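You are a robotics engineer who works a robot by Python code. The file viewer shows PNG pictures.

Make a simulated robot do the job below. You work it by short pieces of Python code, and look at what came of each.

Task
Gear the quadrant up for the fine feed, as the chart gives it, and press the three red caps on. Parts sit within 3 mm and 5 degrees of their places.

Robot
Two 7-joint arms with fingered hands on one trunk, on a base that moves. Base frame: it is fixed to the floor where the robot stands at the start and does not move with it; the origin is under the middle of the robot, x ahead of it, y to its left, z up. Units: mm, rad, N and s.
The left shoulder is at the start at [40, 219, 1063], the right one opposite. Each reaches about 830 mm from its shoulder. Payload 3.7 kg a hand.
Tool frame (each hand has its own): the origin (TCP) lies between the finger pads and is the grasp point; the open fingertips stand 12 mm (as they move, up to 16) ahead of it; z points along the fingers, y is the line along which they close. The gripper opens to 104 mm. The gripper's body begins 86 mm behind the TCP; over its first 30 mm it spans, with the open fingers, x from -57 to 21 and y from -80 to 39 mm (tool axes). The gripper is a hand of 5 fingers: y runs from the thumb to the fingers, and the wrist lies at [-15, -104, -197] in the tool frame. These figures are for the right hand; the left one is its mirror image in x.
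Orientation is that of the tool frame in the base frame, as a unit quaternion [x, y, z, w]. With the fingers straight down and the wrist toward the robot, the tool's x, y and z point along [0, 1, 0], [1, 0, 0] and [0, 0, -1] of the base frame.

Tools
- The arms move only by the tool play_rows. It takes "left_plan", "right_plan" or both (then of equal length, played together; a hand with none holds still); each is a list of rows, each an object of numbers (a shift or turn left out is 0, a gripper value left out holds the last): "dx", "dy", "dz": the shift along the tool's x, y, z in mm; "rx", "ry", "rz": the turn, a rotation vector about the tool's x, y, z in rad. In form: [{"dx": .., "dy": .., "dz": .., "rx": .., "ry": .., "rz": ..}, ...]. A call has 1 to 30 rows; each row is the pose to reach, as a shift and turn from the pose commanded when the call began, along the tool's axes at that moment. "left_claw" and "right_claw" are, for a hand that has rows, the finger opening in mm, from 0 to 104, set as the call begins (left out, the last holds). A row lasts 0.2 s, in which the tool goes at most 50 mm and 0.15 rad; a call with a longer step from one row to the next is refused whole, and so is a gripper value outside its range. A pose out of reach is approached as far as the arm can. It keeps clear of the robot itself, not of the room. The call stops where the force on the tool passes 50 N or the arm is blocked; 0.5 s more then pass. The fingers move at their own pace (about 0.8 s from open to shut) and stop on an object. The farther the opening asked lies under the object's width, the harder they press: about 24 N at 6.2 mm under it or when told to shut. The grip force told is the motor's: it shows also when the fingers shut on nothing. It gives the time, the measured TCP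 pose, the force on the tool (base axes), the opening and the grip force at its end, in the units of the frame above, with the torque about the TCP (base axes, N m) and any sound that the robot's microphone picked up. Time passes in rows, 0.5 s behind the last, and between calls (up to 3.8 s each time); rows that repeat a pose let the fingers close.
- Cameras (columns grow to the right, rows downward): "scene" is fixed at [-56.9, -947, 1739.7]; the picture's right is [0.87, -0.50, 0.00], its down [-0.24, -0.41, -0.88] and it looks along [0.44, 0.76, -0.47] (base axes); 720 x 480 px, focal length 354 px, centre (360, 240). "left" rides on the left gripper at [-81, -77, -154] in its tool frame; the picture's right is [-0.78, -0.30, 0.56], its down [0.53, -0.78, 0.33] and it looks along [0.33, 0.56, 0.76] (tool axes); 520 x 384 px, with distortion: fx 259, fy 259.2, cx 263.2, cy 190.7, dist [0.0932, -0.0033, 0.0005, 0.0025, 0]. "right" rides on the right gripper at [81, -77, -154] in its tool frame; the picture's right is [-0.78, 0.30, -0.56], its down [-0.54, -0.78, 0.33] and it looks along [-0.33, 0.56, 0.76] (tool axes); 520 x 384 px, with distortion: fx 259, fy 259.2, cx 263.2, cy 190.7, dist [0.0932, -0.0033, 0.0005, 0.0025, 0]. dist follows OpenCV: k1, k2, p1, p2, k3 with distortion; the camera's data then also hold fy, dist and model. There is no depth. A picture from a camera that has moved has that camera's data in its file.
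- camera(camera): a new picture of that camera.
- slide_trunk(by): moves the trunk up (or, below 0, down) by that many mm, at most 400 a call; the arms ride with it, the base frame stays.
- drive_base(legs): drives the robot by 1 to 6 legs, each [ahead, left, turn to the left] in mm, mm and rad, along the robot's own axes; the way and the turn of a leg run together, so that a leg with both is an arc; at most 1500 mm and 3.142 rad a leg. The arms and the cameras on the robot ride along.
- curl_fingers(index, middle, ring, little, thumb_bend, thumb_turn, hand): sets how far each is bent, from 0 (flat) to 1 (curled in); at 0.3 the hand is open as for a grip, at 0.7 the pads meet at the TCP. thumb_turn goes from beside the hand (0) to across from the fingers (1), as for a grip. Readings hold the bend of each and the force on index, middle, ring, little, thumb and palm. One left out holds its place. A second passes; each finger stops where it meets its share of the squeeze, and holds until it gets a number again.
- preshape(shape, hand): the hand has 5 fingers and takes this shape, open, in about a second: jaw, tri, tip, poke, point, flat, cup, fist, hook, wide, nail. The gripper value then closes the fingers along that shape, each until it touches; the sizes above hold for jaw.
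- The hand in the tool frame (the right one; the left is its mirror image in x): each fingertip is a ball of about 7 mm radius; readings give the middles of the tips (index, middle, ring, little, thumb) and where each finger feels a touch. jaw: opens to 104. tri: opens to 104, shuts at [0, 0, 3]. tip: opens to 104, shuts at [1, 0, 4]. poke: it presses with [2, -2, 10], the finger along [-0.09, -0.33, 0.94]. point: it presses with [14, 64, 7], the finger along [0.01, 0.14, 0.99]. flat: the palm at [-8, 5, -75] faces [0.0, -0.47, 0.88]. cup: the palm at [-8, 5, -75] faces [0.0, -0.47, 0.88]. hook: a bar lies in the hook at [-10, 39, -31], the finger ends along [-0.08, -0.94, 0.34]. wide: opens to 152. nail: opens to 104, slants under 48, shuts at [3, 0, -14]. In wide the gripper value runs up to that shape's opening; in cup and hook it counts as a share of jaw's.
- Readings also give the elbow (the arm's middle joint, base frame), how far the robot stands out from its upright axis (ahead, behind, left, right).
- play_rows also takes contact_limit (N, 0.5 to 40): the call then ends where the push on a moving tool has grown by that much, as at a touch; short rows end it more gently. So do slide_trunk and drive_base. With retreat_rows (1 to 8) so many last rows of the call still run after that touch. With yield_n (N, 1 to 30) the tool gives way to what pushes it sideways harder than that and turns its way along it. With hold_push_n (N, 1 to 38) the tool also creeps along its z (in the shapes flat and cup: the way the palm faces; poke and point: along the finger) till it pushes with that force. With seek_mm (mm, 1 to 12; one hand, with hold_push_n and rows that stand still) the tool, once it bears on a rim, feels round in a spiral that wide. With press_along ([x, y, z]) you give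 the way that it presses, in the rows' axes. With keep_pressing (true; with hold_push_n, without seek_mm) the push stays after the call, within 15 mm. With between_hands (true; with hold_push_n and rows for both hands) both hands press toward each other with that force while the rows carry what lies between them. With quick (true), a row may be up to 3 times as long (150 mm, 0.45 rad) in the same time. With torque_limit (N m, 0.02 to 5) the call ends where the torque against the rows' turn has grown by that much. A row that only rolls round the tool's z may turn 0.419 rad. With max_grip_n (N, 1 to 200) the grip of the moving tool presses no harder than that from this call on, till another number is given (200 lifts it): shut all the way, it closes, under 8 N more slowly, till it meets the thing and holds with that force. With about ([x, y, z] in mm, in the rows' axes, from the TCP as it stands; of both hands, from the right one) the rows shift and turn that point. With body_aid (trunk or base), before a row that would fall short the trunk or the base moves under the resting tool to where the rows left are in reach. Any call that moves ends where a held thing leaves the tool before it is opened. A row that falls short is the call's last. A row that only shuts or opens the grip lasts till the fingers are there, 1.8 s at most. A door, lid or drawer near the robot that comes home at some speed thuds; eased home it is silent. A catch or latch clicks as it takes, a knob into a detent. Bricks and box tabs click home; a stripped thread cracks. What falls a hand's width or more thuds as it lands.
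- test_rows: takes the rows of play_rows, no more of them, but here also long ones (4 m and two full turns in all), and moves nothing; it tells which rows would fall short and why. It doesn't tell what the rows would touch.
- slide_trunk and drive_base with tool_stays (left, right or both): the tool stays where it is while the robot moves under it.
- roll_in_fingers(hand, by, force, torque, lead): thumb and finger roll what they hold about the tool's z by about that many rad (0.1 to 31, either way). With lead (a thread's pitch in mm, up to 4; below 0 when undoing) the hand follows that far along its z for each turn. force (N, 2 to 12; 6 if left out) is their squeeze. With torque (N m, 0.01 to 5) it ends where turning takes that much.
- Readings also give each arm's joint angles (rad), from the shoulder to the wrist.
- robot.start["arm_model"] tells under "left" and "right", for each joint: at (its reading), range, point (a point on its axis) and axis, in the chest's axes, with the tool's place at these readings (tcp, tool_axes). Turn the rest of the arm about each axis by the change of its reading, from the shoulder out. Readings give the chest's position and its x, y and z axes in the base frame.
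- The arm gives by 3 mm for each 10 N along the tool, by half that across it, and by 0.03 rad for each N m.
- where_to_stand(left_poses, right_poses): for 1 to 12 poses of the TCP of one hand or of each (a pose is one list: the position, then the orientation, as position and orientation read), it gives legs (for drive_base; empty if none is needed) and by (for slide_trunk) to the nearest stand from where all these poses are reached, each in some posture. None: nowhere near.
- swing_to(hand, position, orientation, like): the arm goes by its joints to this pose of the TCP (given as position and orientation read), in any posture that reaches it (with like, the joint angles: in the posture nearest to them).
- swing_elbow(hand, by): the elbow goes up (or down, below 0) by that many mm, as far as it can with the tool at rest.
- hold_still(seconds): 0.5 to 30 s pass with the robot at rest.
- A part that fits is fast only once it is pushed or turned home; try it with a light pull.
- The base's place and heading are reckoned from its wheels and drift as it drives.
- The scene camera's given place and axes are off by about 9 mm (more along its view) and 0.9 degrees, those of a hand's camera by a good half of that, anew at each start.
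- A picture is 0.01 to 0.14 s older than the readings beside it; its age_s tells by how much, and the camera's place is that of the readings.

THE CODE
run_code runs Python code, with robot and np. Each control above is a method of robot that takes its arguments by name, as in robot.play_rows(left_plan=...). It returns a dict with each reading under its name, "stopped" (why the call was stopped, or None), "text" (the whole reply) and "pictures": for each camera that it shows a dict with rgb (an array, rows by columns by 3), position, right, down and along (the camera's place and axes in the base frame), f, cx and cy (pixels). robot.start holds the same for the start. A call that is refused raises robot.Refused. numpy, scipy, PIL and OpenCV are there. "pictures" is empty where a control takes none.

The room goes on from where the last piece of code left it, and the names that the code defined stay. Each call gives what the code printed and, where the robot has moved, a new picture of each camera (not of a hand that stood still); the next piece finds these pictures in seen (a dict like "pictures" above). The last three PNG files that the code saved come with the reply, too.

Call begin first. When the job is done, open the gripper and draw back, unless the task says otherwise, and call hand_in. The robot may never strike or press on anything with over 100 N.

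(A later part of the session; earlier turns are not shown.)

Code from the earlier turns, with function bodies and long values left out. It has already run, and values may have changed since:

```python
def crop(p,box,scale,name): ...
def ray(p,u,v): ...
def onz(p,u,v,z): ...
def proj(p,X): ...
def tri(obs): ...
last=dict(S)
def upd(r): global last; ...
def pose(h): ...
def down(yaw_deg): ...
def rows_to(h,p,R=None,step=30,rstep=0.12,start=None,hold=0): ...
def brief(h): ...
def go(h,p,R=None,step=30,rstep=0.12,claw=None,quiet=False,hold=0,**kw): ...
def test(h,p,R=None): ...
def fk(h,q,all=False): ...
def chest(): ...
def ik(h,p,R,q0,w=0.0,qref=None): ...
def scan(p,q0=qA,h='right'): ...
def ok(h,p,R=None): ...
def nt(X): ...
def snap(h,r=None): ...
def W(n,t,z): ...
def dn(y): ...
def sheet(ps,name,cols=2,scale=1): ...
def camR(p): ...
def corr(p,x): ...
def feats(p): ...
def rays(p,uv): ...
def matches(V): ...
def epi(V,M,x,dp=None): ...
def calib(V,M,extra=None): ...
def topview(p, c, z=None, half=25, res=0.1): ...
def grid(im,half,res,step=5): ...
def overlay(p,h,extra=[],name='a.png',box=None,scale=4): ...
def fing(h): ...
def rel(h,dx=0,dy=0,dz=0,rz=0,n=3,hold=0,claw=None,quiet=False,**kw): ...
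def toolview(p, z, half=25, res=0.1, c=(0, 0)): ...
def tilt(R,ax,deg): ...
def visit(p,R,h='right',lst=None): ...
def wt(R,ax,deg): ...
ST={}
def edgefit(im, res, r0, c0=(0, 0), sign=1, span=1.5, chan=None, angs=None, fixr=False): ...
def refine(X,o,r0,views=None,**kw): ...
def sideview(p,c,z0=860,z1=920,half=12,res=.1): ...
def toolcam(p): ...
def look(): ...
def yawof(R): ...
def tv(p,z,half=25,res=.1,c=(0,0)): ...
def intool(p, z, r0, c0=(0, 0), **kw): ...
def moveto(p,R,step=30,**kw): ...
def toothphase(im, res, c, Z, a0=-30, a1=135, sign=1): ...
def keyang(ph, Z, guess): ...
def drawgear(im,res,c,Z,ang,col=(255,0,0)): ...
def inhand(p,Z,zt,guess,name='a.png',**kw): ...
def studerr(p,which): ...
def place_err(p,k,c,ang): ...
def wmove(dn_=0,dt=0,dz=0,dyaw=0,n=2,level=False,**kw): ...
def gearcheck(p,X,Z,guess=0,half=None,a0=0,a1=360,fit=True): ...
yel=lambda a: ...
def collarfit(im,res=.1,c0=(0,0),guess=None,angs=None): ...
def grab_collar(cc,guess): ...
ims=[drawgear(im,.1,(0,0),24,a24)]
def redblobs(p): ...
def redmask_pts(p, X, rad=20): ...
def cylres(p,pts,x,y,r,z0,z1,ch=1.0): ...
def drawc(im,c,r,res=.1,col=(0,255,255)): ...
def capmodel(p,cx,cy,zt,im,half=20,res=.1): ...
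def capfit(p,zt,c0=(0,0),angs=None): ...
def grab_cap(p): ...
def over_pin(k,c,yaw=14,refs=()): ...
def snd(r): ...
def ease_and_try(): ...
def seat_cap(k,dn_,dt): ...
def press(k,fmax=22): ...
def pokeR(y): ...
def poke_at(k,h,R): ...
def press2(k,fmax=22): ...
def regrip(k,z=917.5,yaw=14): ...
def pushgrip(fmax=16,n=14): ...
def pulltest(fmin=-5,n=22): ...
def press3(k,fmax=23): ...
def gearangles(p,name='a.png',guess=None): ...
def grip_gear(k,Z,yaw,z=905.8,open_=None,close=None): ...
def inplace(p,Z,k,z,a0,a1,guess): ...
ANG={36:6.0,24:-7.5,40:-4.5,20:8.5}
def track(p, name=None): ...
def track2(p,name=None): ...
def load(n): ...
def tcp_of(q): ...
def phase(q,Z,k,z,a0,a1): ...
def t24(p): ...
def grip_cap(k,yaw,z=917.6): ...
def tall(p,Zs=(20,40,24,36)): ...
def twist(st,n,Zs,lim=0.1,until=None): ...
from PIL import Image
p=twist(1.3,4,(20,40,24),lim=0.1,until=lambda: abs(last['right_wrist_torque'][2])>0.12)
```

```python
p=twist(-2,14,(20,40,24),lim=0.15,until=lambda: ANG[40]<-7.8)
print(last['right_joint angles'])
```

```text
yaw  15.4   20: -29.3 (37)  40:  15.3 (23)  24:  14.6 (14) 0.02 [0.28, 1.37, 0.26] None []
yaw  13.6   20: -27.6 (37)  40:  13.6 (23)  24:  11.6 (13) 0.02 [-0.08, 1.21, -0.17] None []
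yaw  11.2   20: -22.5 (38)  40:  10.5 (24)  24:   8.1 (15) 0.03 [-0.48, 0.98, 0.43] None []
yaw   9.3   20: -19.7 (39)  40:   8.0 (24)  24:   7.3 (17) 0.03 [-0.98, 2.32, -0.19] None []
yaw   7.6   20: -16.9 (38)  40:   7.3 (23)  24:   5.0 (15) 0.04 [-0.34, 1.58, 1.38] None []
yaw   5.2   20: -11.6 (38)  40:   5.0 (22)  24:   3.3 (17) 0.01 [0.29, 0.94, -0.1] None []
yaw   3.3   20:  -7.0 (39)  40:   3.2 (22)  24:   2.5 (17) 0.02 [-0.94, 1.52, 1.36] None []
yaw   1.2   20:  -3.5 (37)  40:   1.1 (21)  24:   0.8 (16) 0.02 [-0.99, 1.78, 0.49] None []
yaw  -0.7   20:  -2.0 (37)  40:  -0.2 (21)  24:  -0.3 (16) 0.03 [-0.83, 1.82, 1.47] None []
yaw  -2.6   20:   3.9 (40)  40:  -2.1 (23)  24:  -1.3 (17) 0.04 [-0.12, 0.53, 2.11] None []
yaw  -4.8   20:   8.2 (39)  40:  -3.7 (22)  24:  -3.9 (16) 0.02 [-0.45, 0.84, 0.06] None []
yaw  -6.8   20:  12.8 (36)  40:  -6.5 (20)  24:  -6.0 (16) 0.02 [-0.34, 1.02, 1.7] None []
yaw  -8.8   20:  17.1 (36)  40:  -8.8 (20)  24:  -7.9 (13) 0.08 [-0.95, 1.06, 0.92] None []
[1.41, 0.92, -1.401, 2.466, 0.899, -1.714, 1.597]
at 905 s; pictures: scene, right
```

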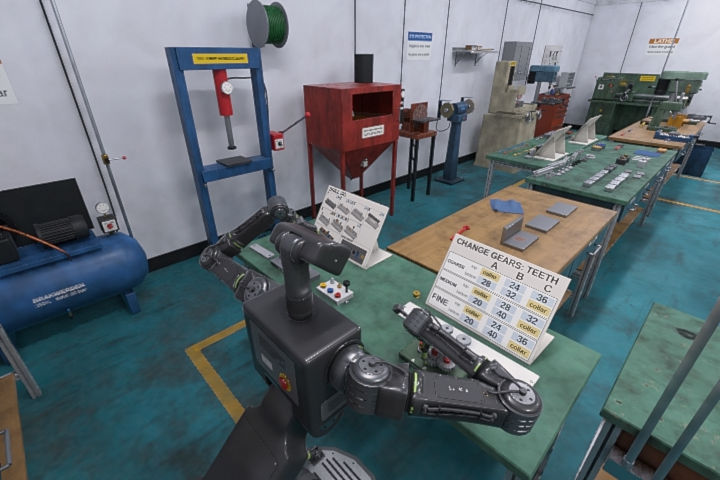

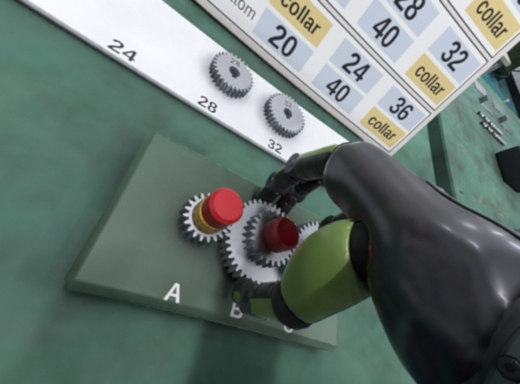

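```python
p=twist(2,7,(20,40,24),lim=0.15,until=lambda: ANG[20]<-7)
p=twist(1,5,(20,40,24),lim=0.15,until=lambda: ANG[20]<-10)
```

```text
yaw  -6.7   20:  17.2 (38)  40:  -7.4 (21)  24:  -6.5 (16) -0.03 [-0.45, 0.86, 1.34] None []
yaw  -4.9   20:  14.7 (39)  40:  -5.0 (22)  24:  -3.9 (17) -0.01 [-0.4, 0.5, 0.48] None []
yaw  -2.8   20:  10.4 (39)  40:  -2.6 (22)  24:  -1.2 (18) -0.01 [-0.65, 2.97, 0.97] None []
yaw  -0.8   20:   5.3 (37)  40:  -0.8 (22)  24:   0.3 (18) 0.03 [0.47, 2.28, 0.76] None []
yaw   1.0   20:   3.3 (38)  40:   1.0 (21)  24:   1.7 (18) -0.04 [0.66, 1.01, 0.29] None []
yaw   3.0   20:  -1.4 (38)  40:   2.8 (21)  24:   3.4 (17) -0.03 [0.59, 0.27, 0.07] None []
yaw   5.2   20:  -4.9 (37)  40:   5.3 (21)  24:   4.4 (16) -0.01 [-0.43, 1.43, 0.12] None []
yaw   6.0   20:  -5.9 (36)  40:   5.8 (21)  24:   4.8 (15) -0.05 [0.47, 0.68, -0.46] None []
yaw   7.2   20:  -7.5 (38)  40:   6.3 (23)  24:   6.3 (16) -0.04 [-0.28, 1.4, 1.68] None []
yaw   8.0   20:  -9.5 (39)  40:   8.0 (23)  24:   6.9 (16) -0.04 [0.83, 0.51, 0.94] None []
yaw   9.0   20: -11.8 (37)  40:   8.5 (22)  24:   7.0 (16) 0.02 [-0.35, 1.51, -0.29] None []
at 918 s; pictures: scene, right
```

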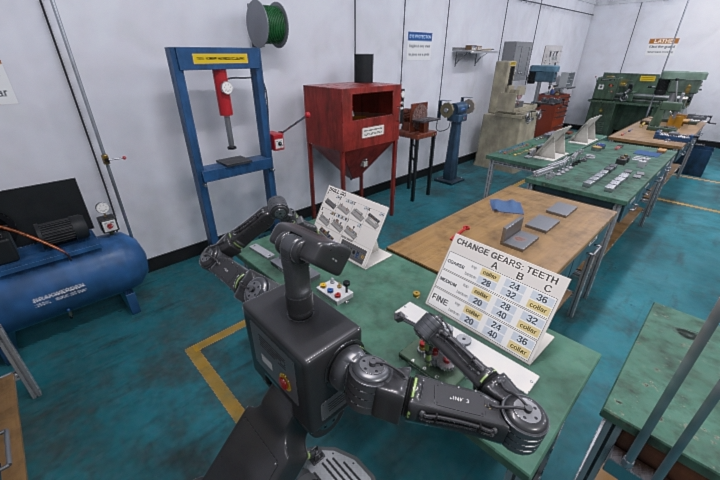

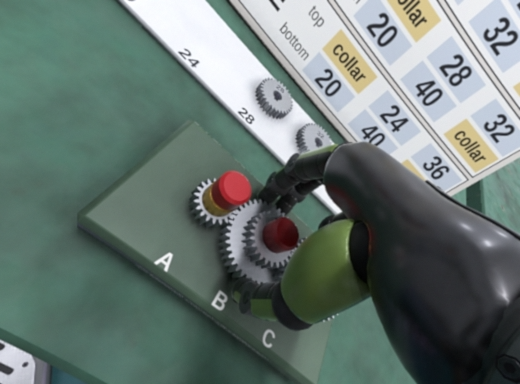

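```python
p=twist(-1.2,7,(20,40,24),lim=0.15,until=lambda: ANG[20]>-3.2)
for g in (57,63,76): r=rel('right',n=4,claw=g,quiet=True); print(g,snd(r))
p=look(); print(tall(p,(20,40,24)))
r=wmove(0,0,55,0,n=8,quiet=True); print(r['stopped'],snd(r))
moveto(W(520,-550,965),dn(25),quiet=True); p=look()
ANG[36]=-1.5
print(track(p,'a.png'))
```

```text
yaw   8.1   20: -11.8 (36)  40:   8.0 (22)  24:   6.5 (15) -0.03 [-0.85, 1.91, -0.01] None []
yaw   6.7   20: -10.8 (36)  40:   5.3 (21)  24:   5.1 (15) -0.01 [0.11, 0.59, -0.22] None []
yaw   5.9   20:  -9.6 (36)  40:   5.9 (22)  24:   5.8 (15) 0.02 [0.98, 0.78, 0.0] None []
yaw   4.6   20: -10.9 (39)  40:   4.5 (23)  24:   5.1 (17) 0.05 [-1.0, 1.84, -0.64] None []
yaw   3.4   20:  -8.3 (37)  40:   3.5 (21)  24:   4.1 (17) 0.03 [-1.31, 1.77, 0.09] None []
yaw   2.0   20:  -4.3 (39)  40:   1.8 (23)  24:   1.3 (18) 0.02 [0.4, 0.7, 0.58] None []
yaw   1.0   20:  -5.0 (39)  40:   0.8 (22)  24:   1.6 (17) 0.02 [0.29, 0.86, -0.19] None []
57 []
63 []
76 []
  20:  -1.6 (38)  40:  -1.0 (29)  24:   0.5 (18)
None []
{36: -2.4, 24: -0.0, 40: -1.2, 20: -3.0}
at 933 s; pictures: scene, right, a.png
```

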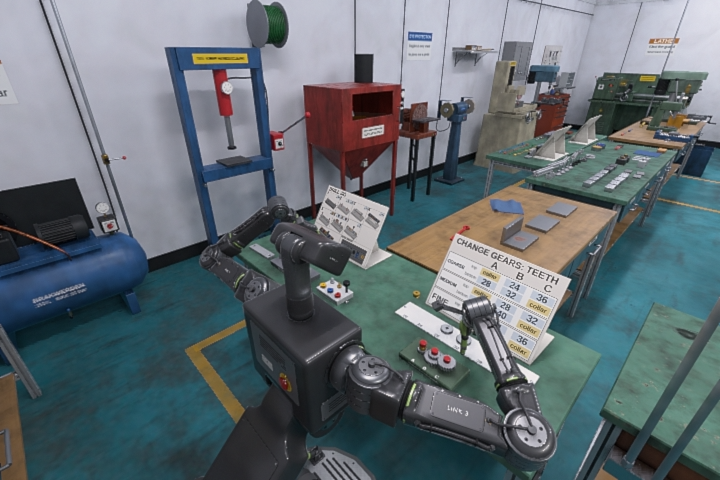

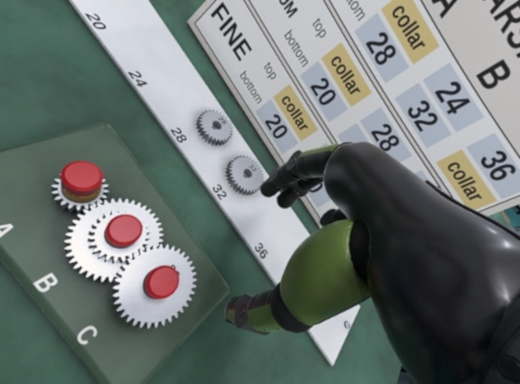

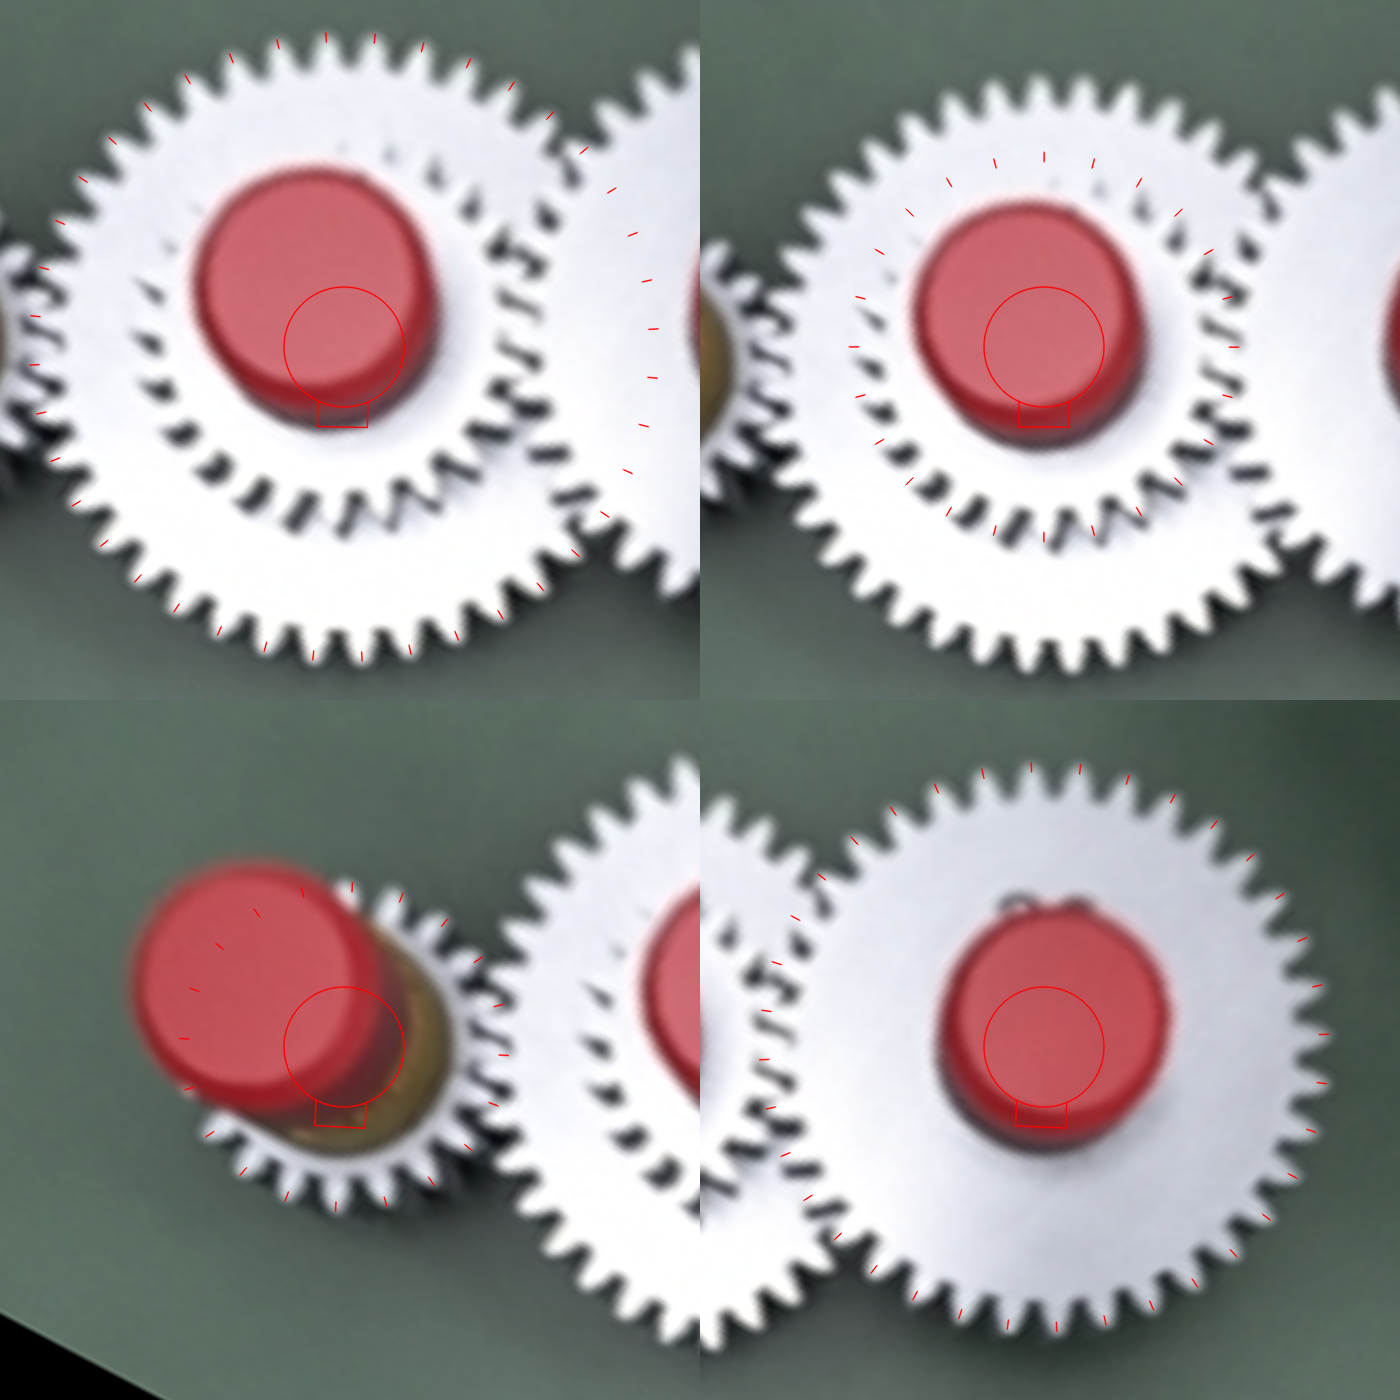

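```python
def pulltest(k,yaw=22):
    grip_cap(k,yaw)
    r=upd(robot.hold_still(seconds=0.6)); f0=np.array(r['right_mean force']); z0=r['right_position'][2]
    print('start',z0,f0)
    tot=0
    for i in range(5):
        r=wmove(0,0,0.6,0,n=2,hold=3,quiet=True); tot+=0.6
        f=np.array(r['right_mean force'])-f0
        print(' up %.1f'%tot,r['right_position'][2],f.round(1),r['stopped'],snd(r))
        if f[2]<-3.3: break
    for i in range(8):
        r=wmove(0,0,-0.5,0,n=2,hold=3,quiet=True)
        f=np.array(r['right_mean force'])-f0
        print(' back',r['right_position'][2],f.round(1),r['stopped'],snd(r))
        if f[2]>0.3: break
    for g in (22,34): r=rel('right',n=4,claw=g,quiet=True); print(g,snd(r))
    wmove(0,0,28,0,n=4,quiet=True)
rel('right',n=4,claw=34,quiet=True)
moveto(W(490,-520,965),dn(22),quiet=True)
pulltest('B')
```

```text
z 944.8  need dn -0.07 dt 2.10  key now 0.14  tilt [-0.12 -0.27]
z 924.0  need dn -0.62 dt -1.25  key now 0.10  tilt [-0.21 -0.21]
right pos [ 571.6 -356.8  918.8] yaw 36.8 z [-0.002 -0.004 -1.   ] F [1.8, -0.6, 0.5] T [0.03, 0.0, -0.01] gap 18.3 grip 10.2 stopped: None
 tips [[9.5, 16.7, 2.1], [-9.0, 16.4, 3.1]] [-0.2, -12.6, 2.5] ff [3.9, 5.5, 0.0, 0.1, 8.5, 0.1] touch [[5.9, 12.4, 2.9], [-5.2, 11.4, 4.0], None, None, [0.8, -8.5, 2.5]]
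start 918.5 [ 1.44 -0.19  0.02]
 up 0.6 918.5 [-0.2  0.5  0.3] None []
 up 1.2 918.7 [-0.4  0.3 -1. ] None []
 up 1.8 919.0 [-0.3  0.7 -4. ] None []
 back 918.8 [-0.5  0.7 -1.4] None []
 back 918.8 [-0.1  1.1  0.4] None []
22 []
34 []
at 955 s; pictures: scene, right
```

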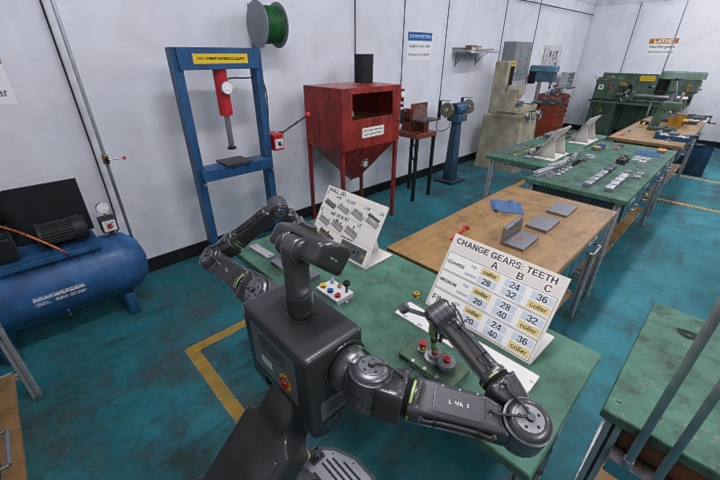

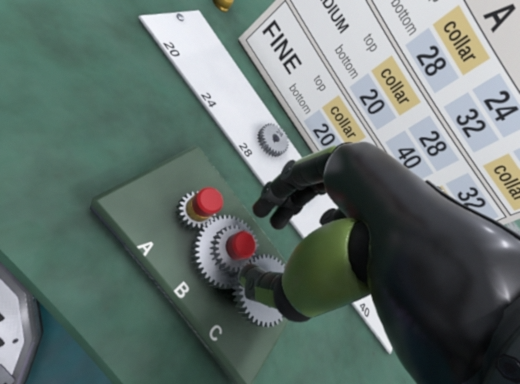

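```python
pulltest('A')
wmove(0,0,18,0,n=3,quiet=True)
moveto(W(520,-550,965),dn(25),quiet=True); p=look()
print(track(p,'a.png'))
```

```text
z 945.1  need dn 1.34 dt 1.17  key now 0.12  tilt [ 0.04 -0.03]
z 923.7  need dn 0.26 dt -1.34  key now -0.12  tilt [-0.23  0.19]
right pos [ 561.7 -311.3  918. ] yaw 36.5 z [-0.004  0.002 -1.   ] F [0.9, -0.1, 0.1] T [0.01, 0.01, -0.01] gap 18.9 grip 14.9 stopped: stopped in row 1 (right hand): the held thing left the tool; the commanded pose is now the measured one
 tips [[8.6, 13.9, 3.9], [-8.5, 14.3, 3.2]] [-0.1, -15.2, 2.0] ff [5.5, 6.5, 0.1, 0.1, 10.9, 0.1] touch [[7.8, 10.3, 4.0], [-6.6, 11.6, 2.4], None, None, [0.5, -9.8, 1.9]]
start 918.3 [ 0.99 -0.21  0.11]
 up 0.6 918.6 [ 0.6 -0.2  0. ] None []
 up 1.2 919.1 [ 0.5  0.3 -0.3] None []
 up 1.8 919.0 [ 0.  -0.1 -1.9] None []
 up 2.4 919.1 [ 0.2  0.3 -3. ] None []
 up 3.0 919.2 [ 0.8  0.4 -2.7] None []
 back 919.4 [ 0.3  0.5 -2. ] None []
 back 918.8 [ 1.5 -0.7 -0.3] None []
 back 918.6 [ 1.7 -0.7 -0.5] None []
 back 918.9 [ 1.3 -0.7  0.2] None []
 back 918.2 [ 0.5 -0.3  0.4] None []
22 []
34 []
{36: -2.5, 24: -0.3, 40: -1.3, 20: -3.4}
at 984 s; pictures: scene, right, a.png
```

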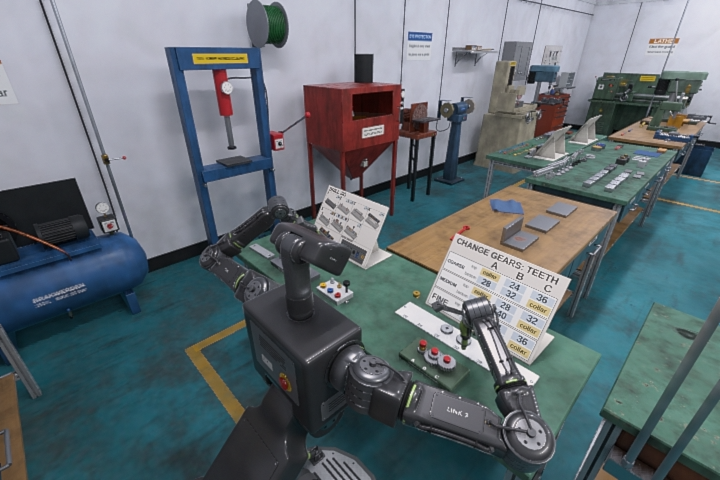

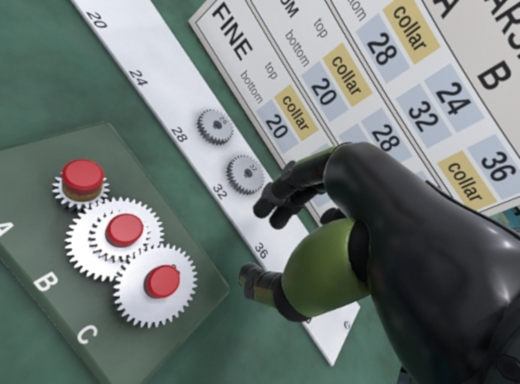

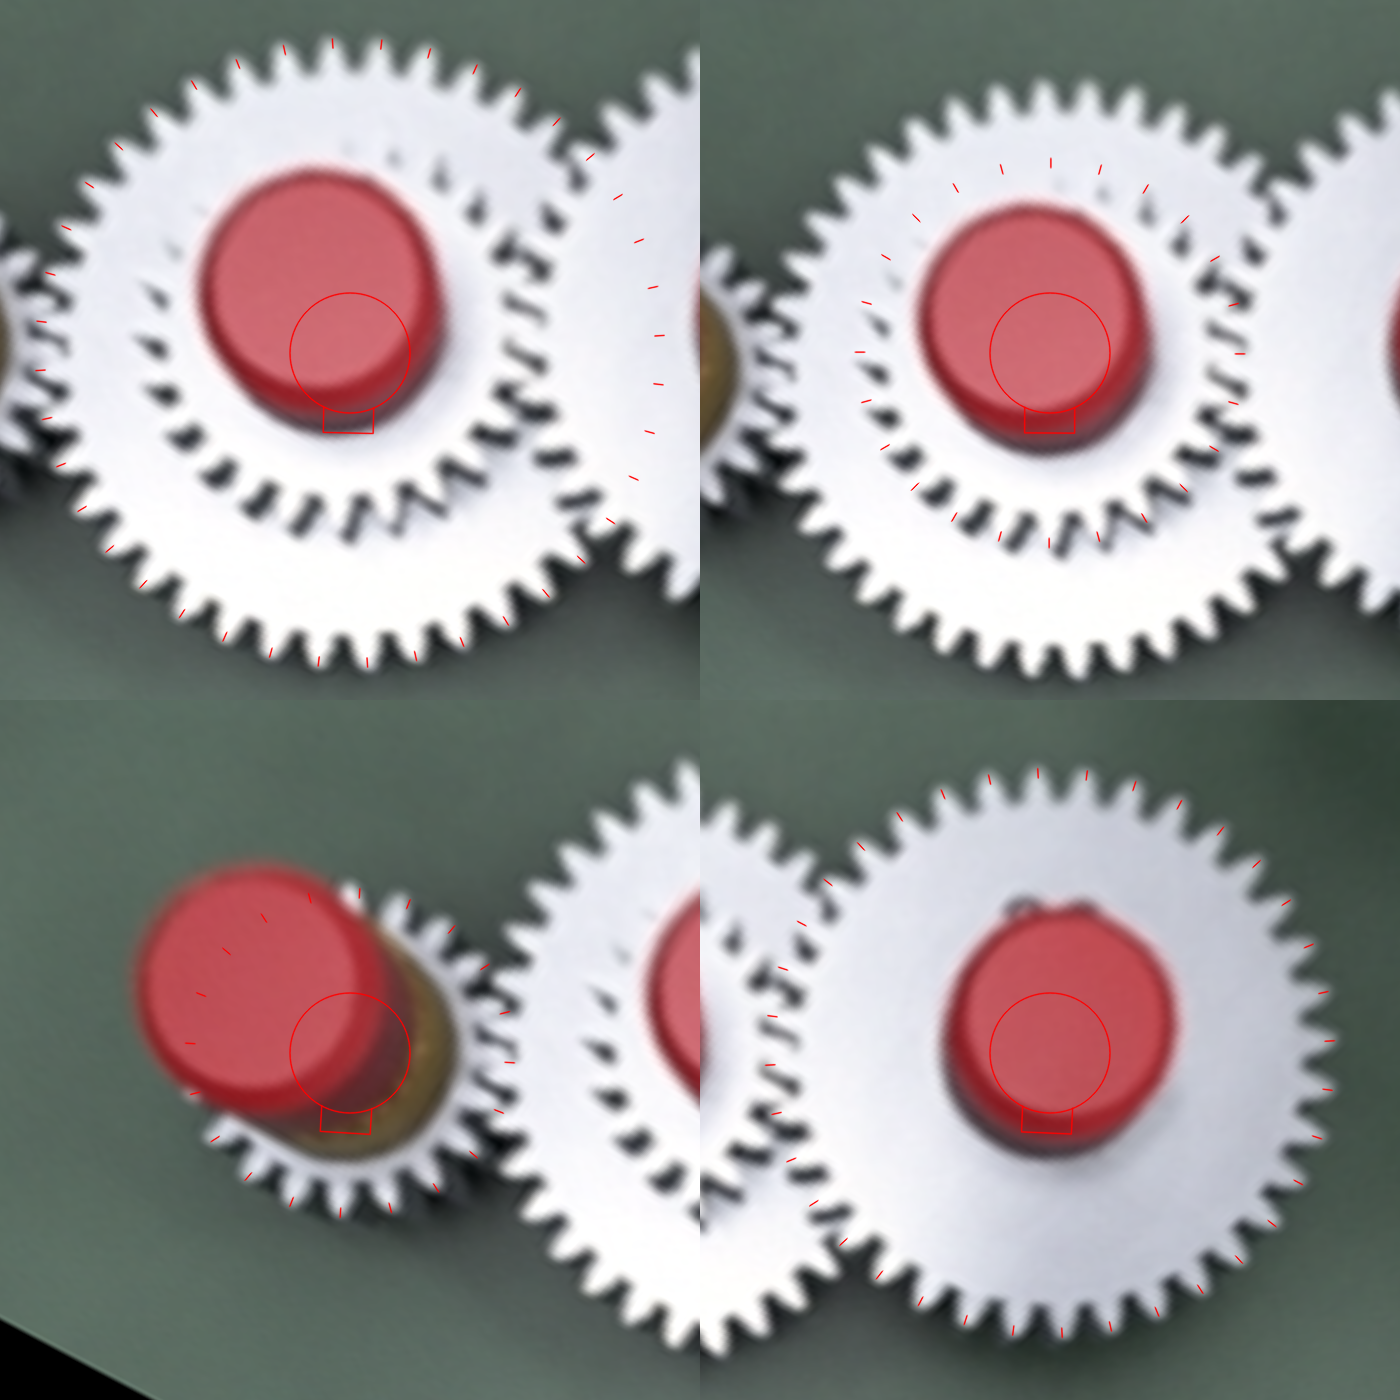

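```python
wmove(0,0,15,0,n=3,quiet=True)
moveto(W(400,-600,975),dn(10),quiet=True); p=look()
ims=[sideview(p,np.array([*ST[k][:2],900.]),z0=860,z1=935,half=22) for k in 'ABC']
Image.fromarray(np.hstack(ims).clip(0,255).astype(np.uint8)).save('s.png')
print(p['position'],last['stopped'])
```

```text
right hand would fall short: row 3 (row 3: joint 4 at its end (1 is at the shoulder); short by 10.0 mm and 0.017 rad; the last pose is in reach with the trunk moved by -50.0 mm; with body_aid the robot looks for a place from which the rows are in reach)
right fingertips at the last pose, as now bent (base frame): [[558.0, -463.0, 972.0], [564.0, -477.0, 972.0], [543.0, -506.0, 1031.0], [546.0, -517.0, 1038.0], [517.0, -490.0, 973.0]]
Traceback (most recent call last):
  File "code138", line 2, in <module>
    moveto(W(400,-600,975),dn(10),quiet=True); p=look()
    ~~~~~~^^^^^^^^^^^^^^^^^^^^^^^^^^^^^^^^^^^
  File "code38", line 20, in moveto
    assert ok('right',p,R); return go('right',p,R,step=step,**kw)
           ~~^^^^^^^^^^^^^
AssertionError
at 985 s; pictures: scene, right
```

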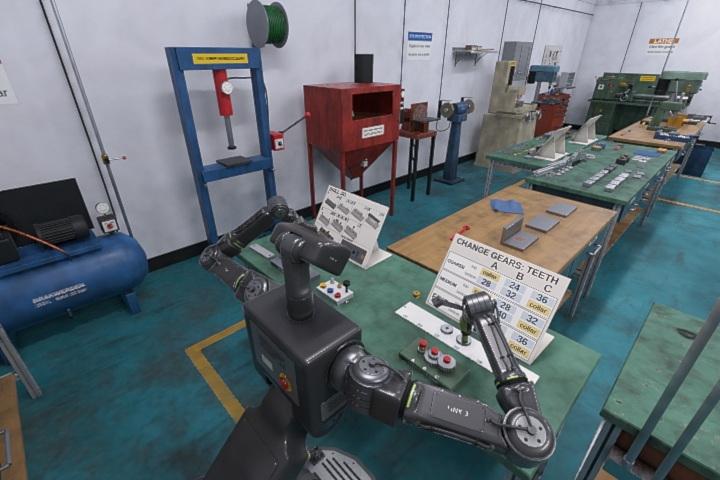

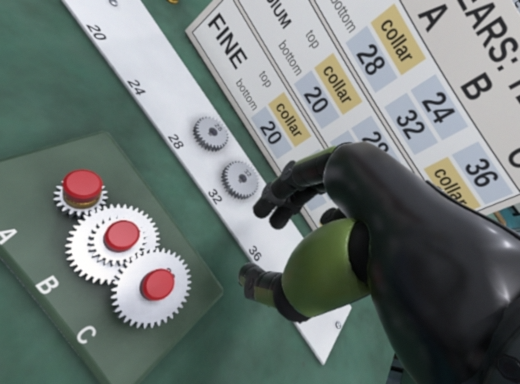

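```python
for cand in ((400,-560,960,30),(415,-560,960,30),(430,-560,960,30)):
    if ok('right',W(*cand[:3]),dn(cand[3])):
        go('right',W(*cand[:3]),dn(cand[3]),step=20,quiet=True); print('at',cand); break
p=look()
ims=[sideview(p,np.array([*ST[k][:2],900.]),z0=860,z1=945,half=22) for k in 'ABC']
Image.fromarray(np.hstack(ims).clip(0,255).astype(np.uint8)).save('s.png')
print(p['position'],last['stopped'])
```

```text
at (400, -560, 960, 30)
[ 421.41439322 -436.23347289 1113.77268629] None
at 987 s; pictures: scene, right, s.png
```

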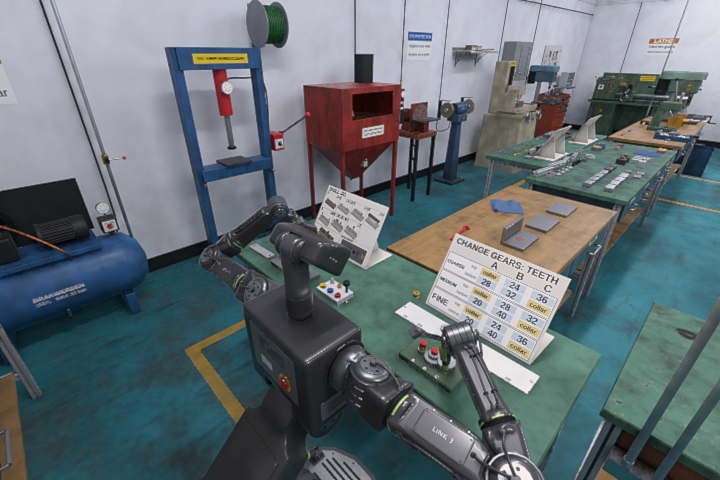

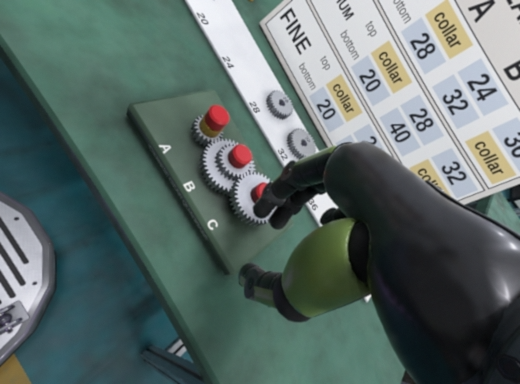

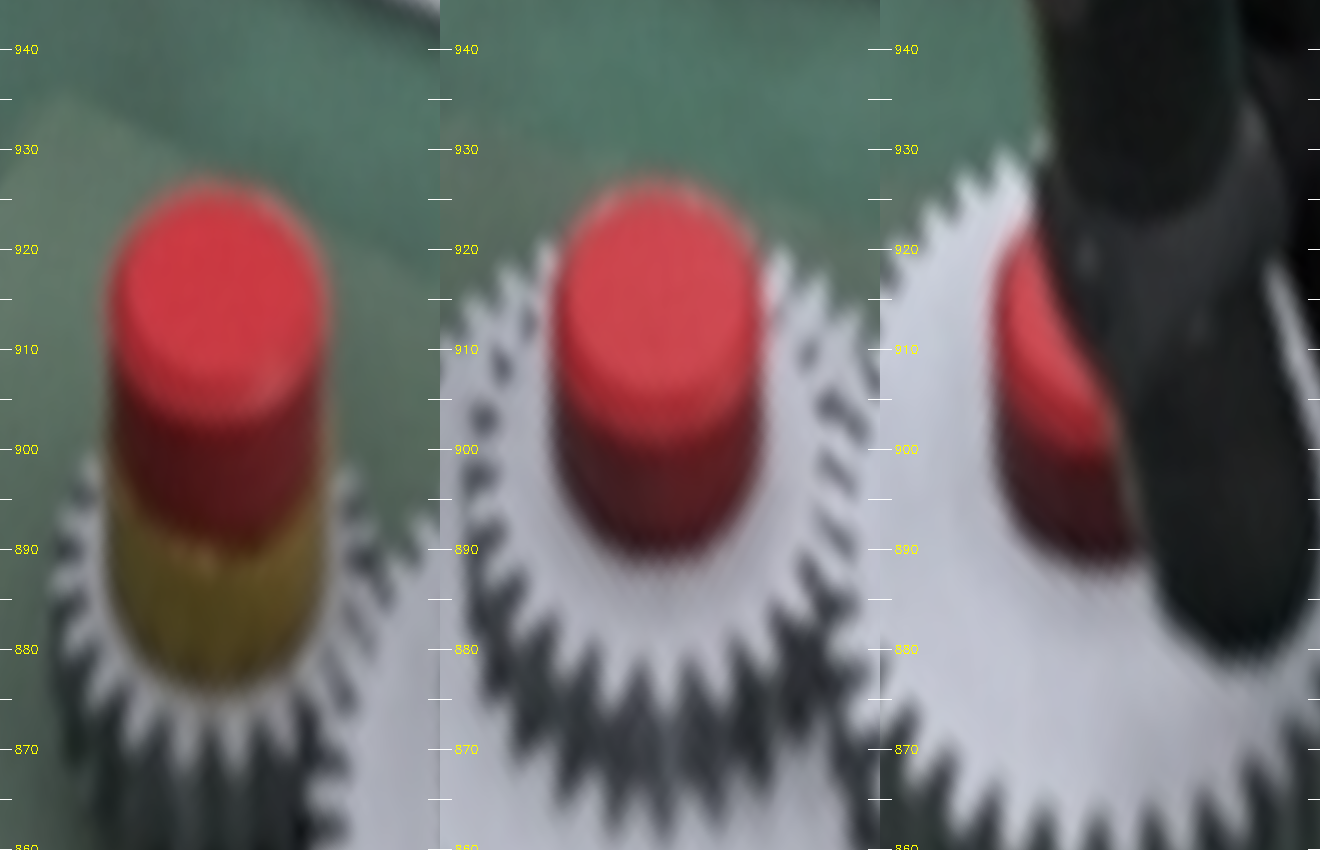

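```python
for cand in ((450,-620,1080,25),(450,-600,1060,30),(440,-580,1050,30)):
    if ok('right',W(*cand[:3]),dn(cand[3])):
        go('right',W(*cand[:3]),dn(cand[3]),step=25,quiet=True); print('at',cand,last['stopped']); break
z={'dx':0.0}
r=upd(robot.play_rows(left_plan=[z]*5,right_plan=[z]*5,left_claw=100,right_claw=100))
r=upd(robot.hold_still(seconds=2))
print(r['stopped'],snd(r),r['left_finger_gap'],r['right_finger_gap'],r['left_position'],r['right_position'],r['left_mean force'],r['right_mean force'])
s=robot.camera(camera='scene')['pictures']['scene']['rgb']; s0=robot.start['pictures']['scene']['rgb']
box=(220,170,620,480)
Image.fromarray(np.vstack([np.array(Image.fromarray(x.astype(np.uint8)).crop(box).resize((1000,775),Image.BICUBIC)) for x in (s0,s)])).save('cmp.png')
```

```text
at (450, -620, 1080, 25) None
None [] 96.1 99.8 [391.8, 195.9, 1059.2] [588.8, -484.7, 1080.5] [-0.21, -0.16, 0.02] [0.03, 0.01, 0.04]
at 993 s; pictures: scene, right, left, cmp.png
```

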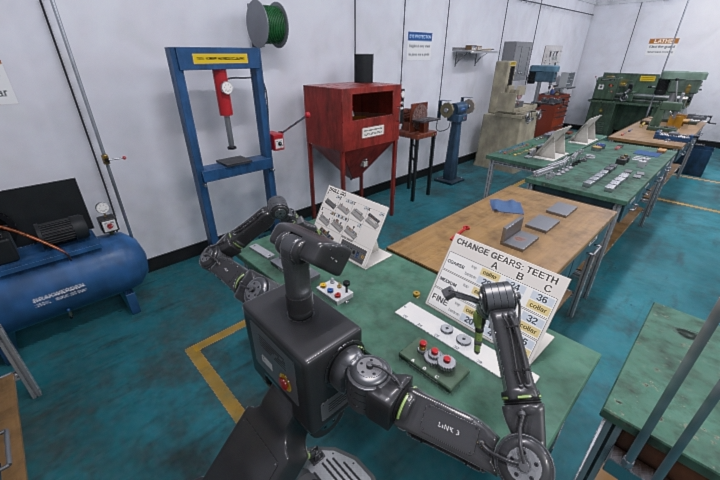

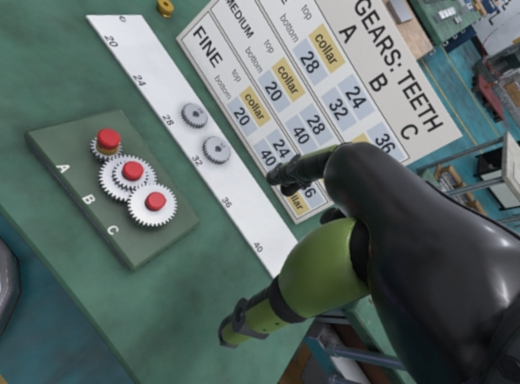

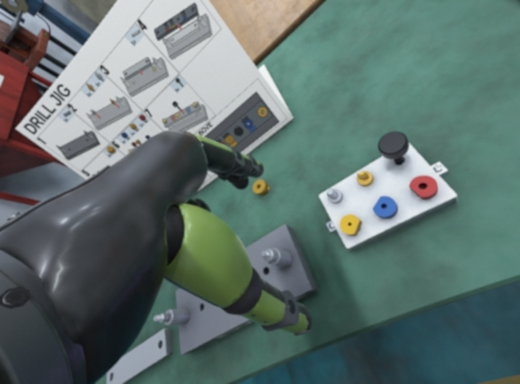

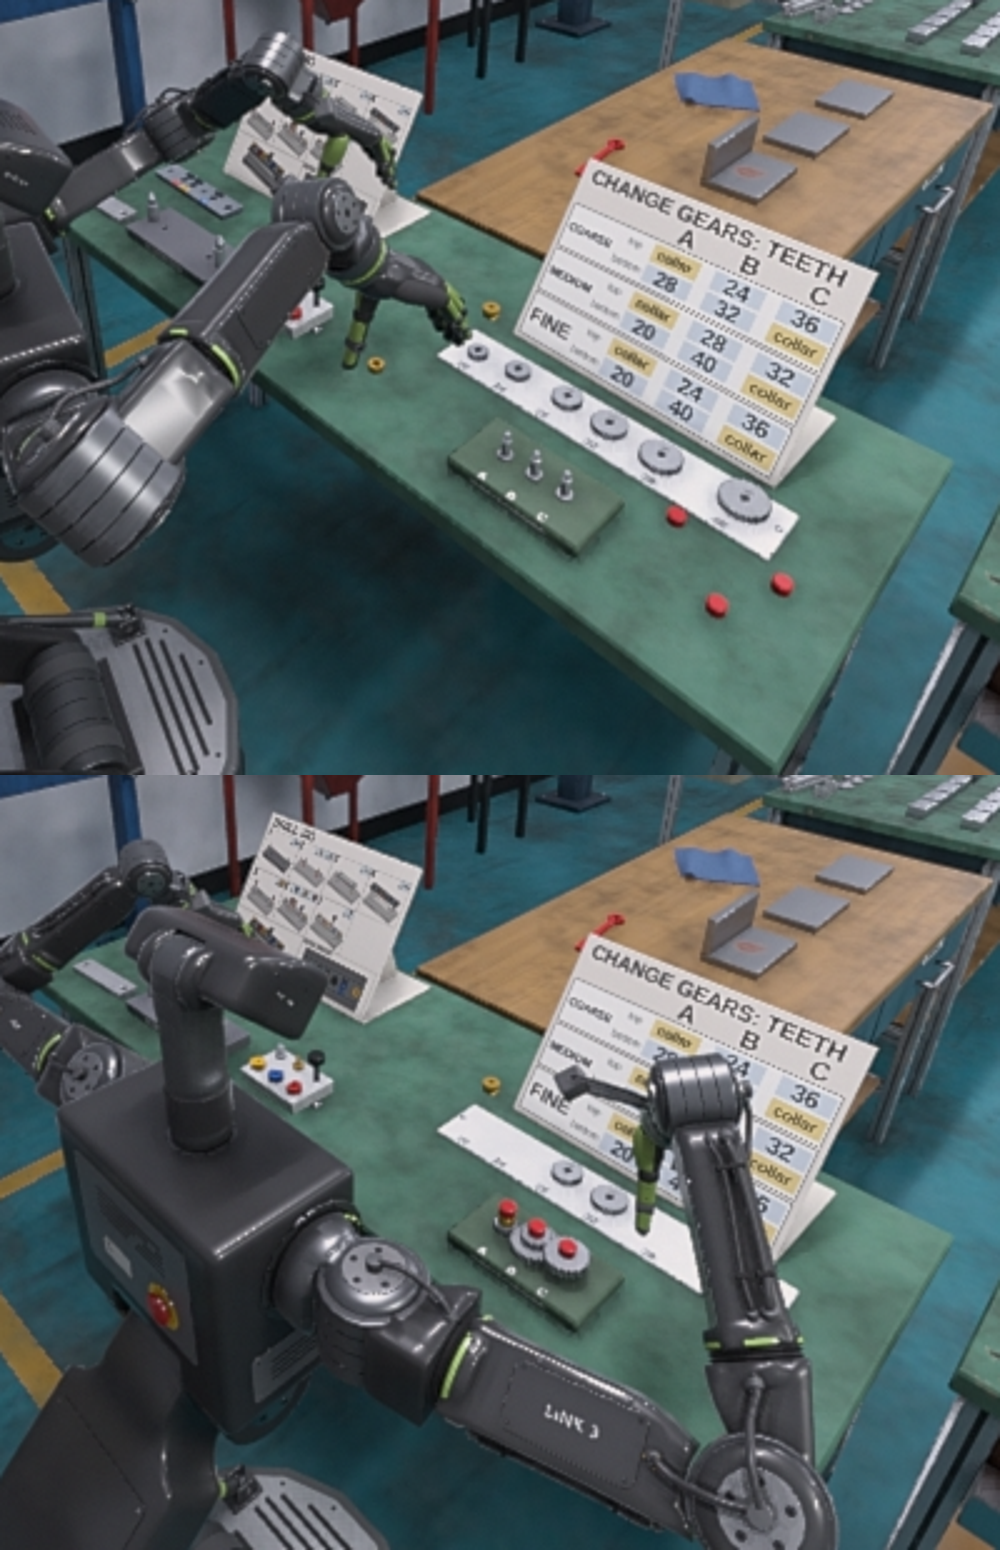

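Request:
hand_in()

```text
Handed in.
```

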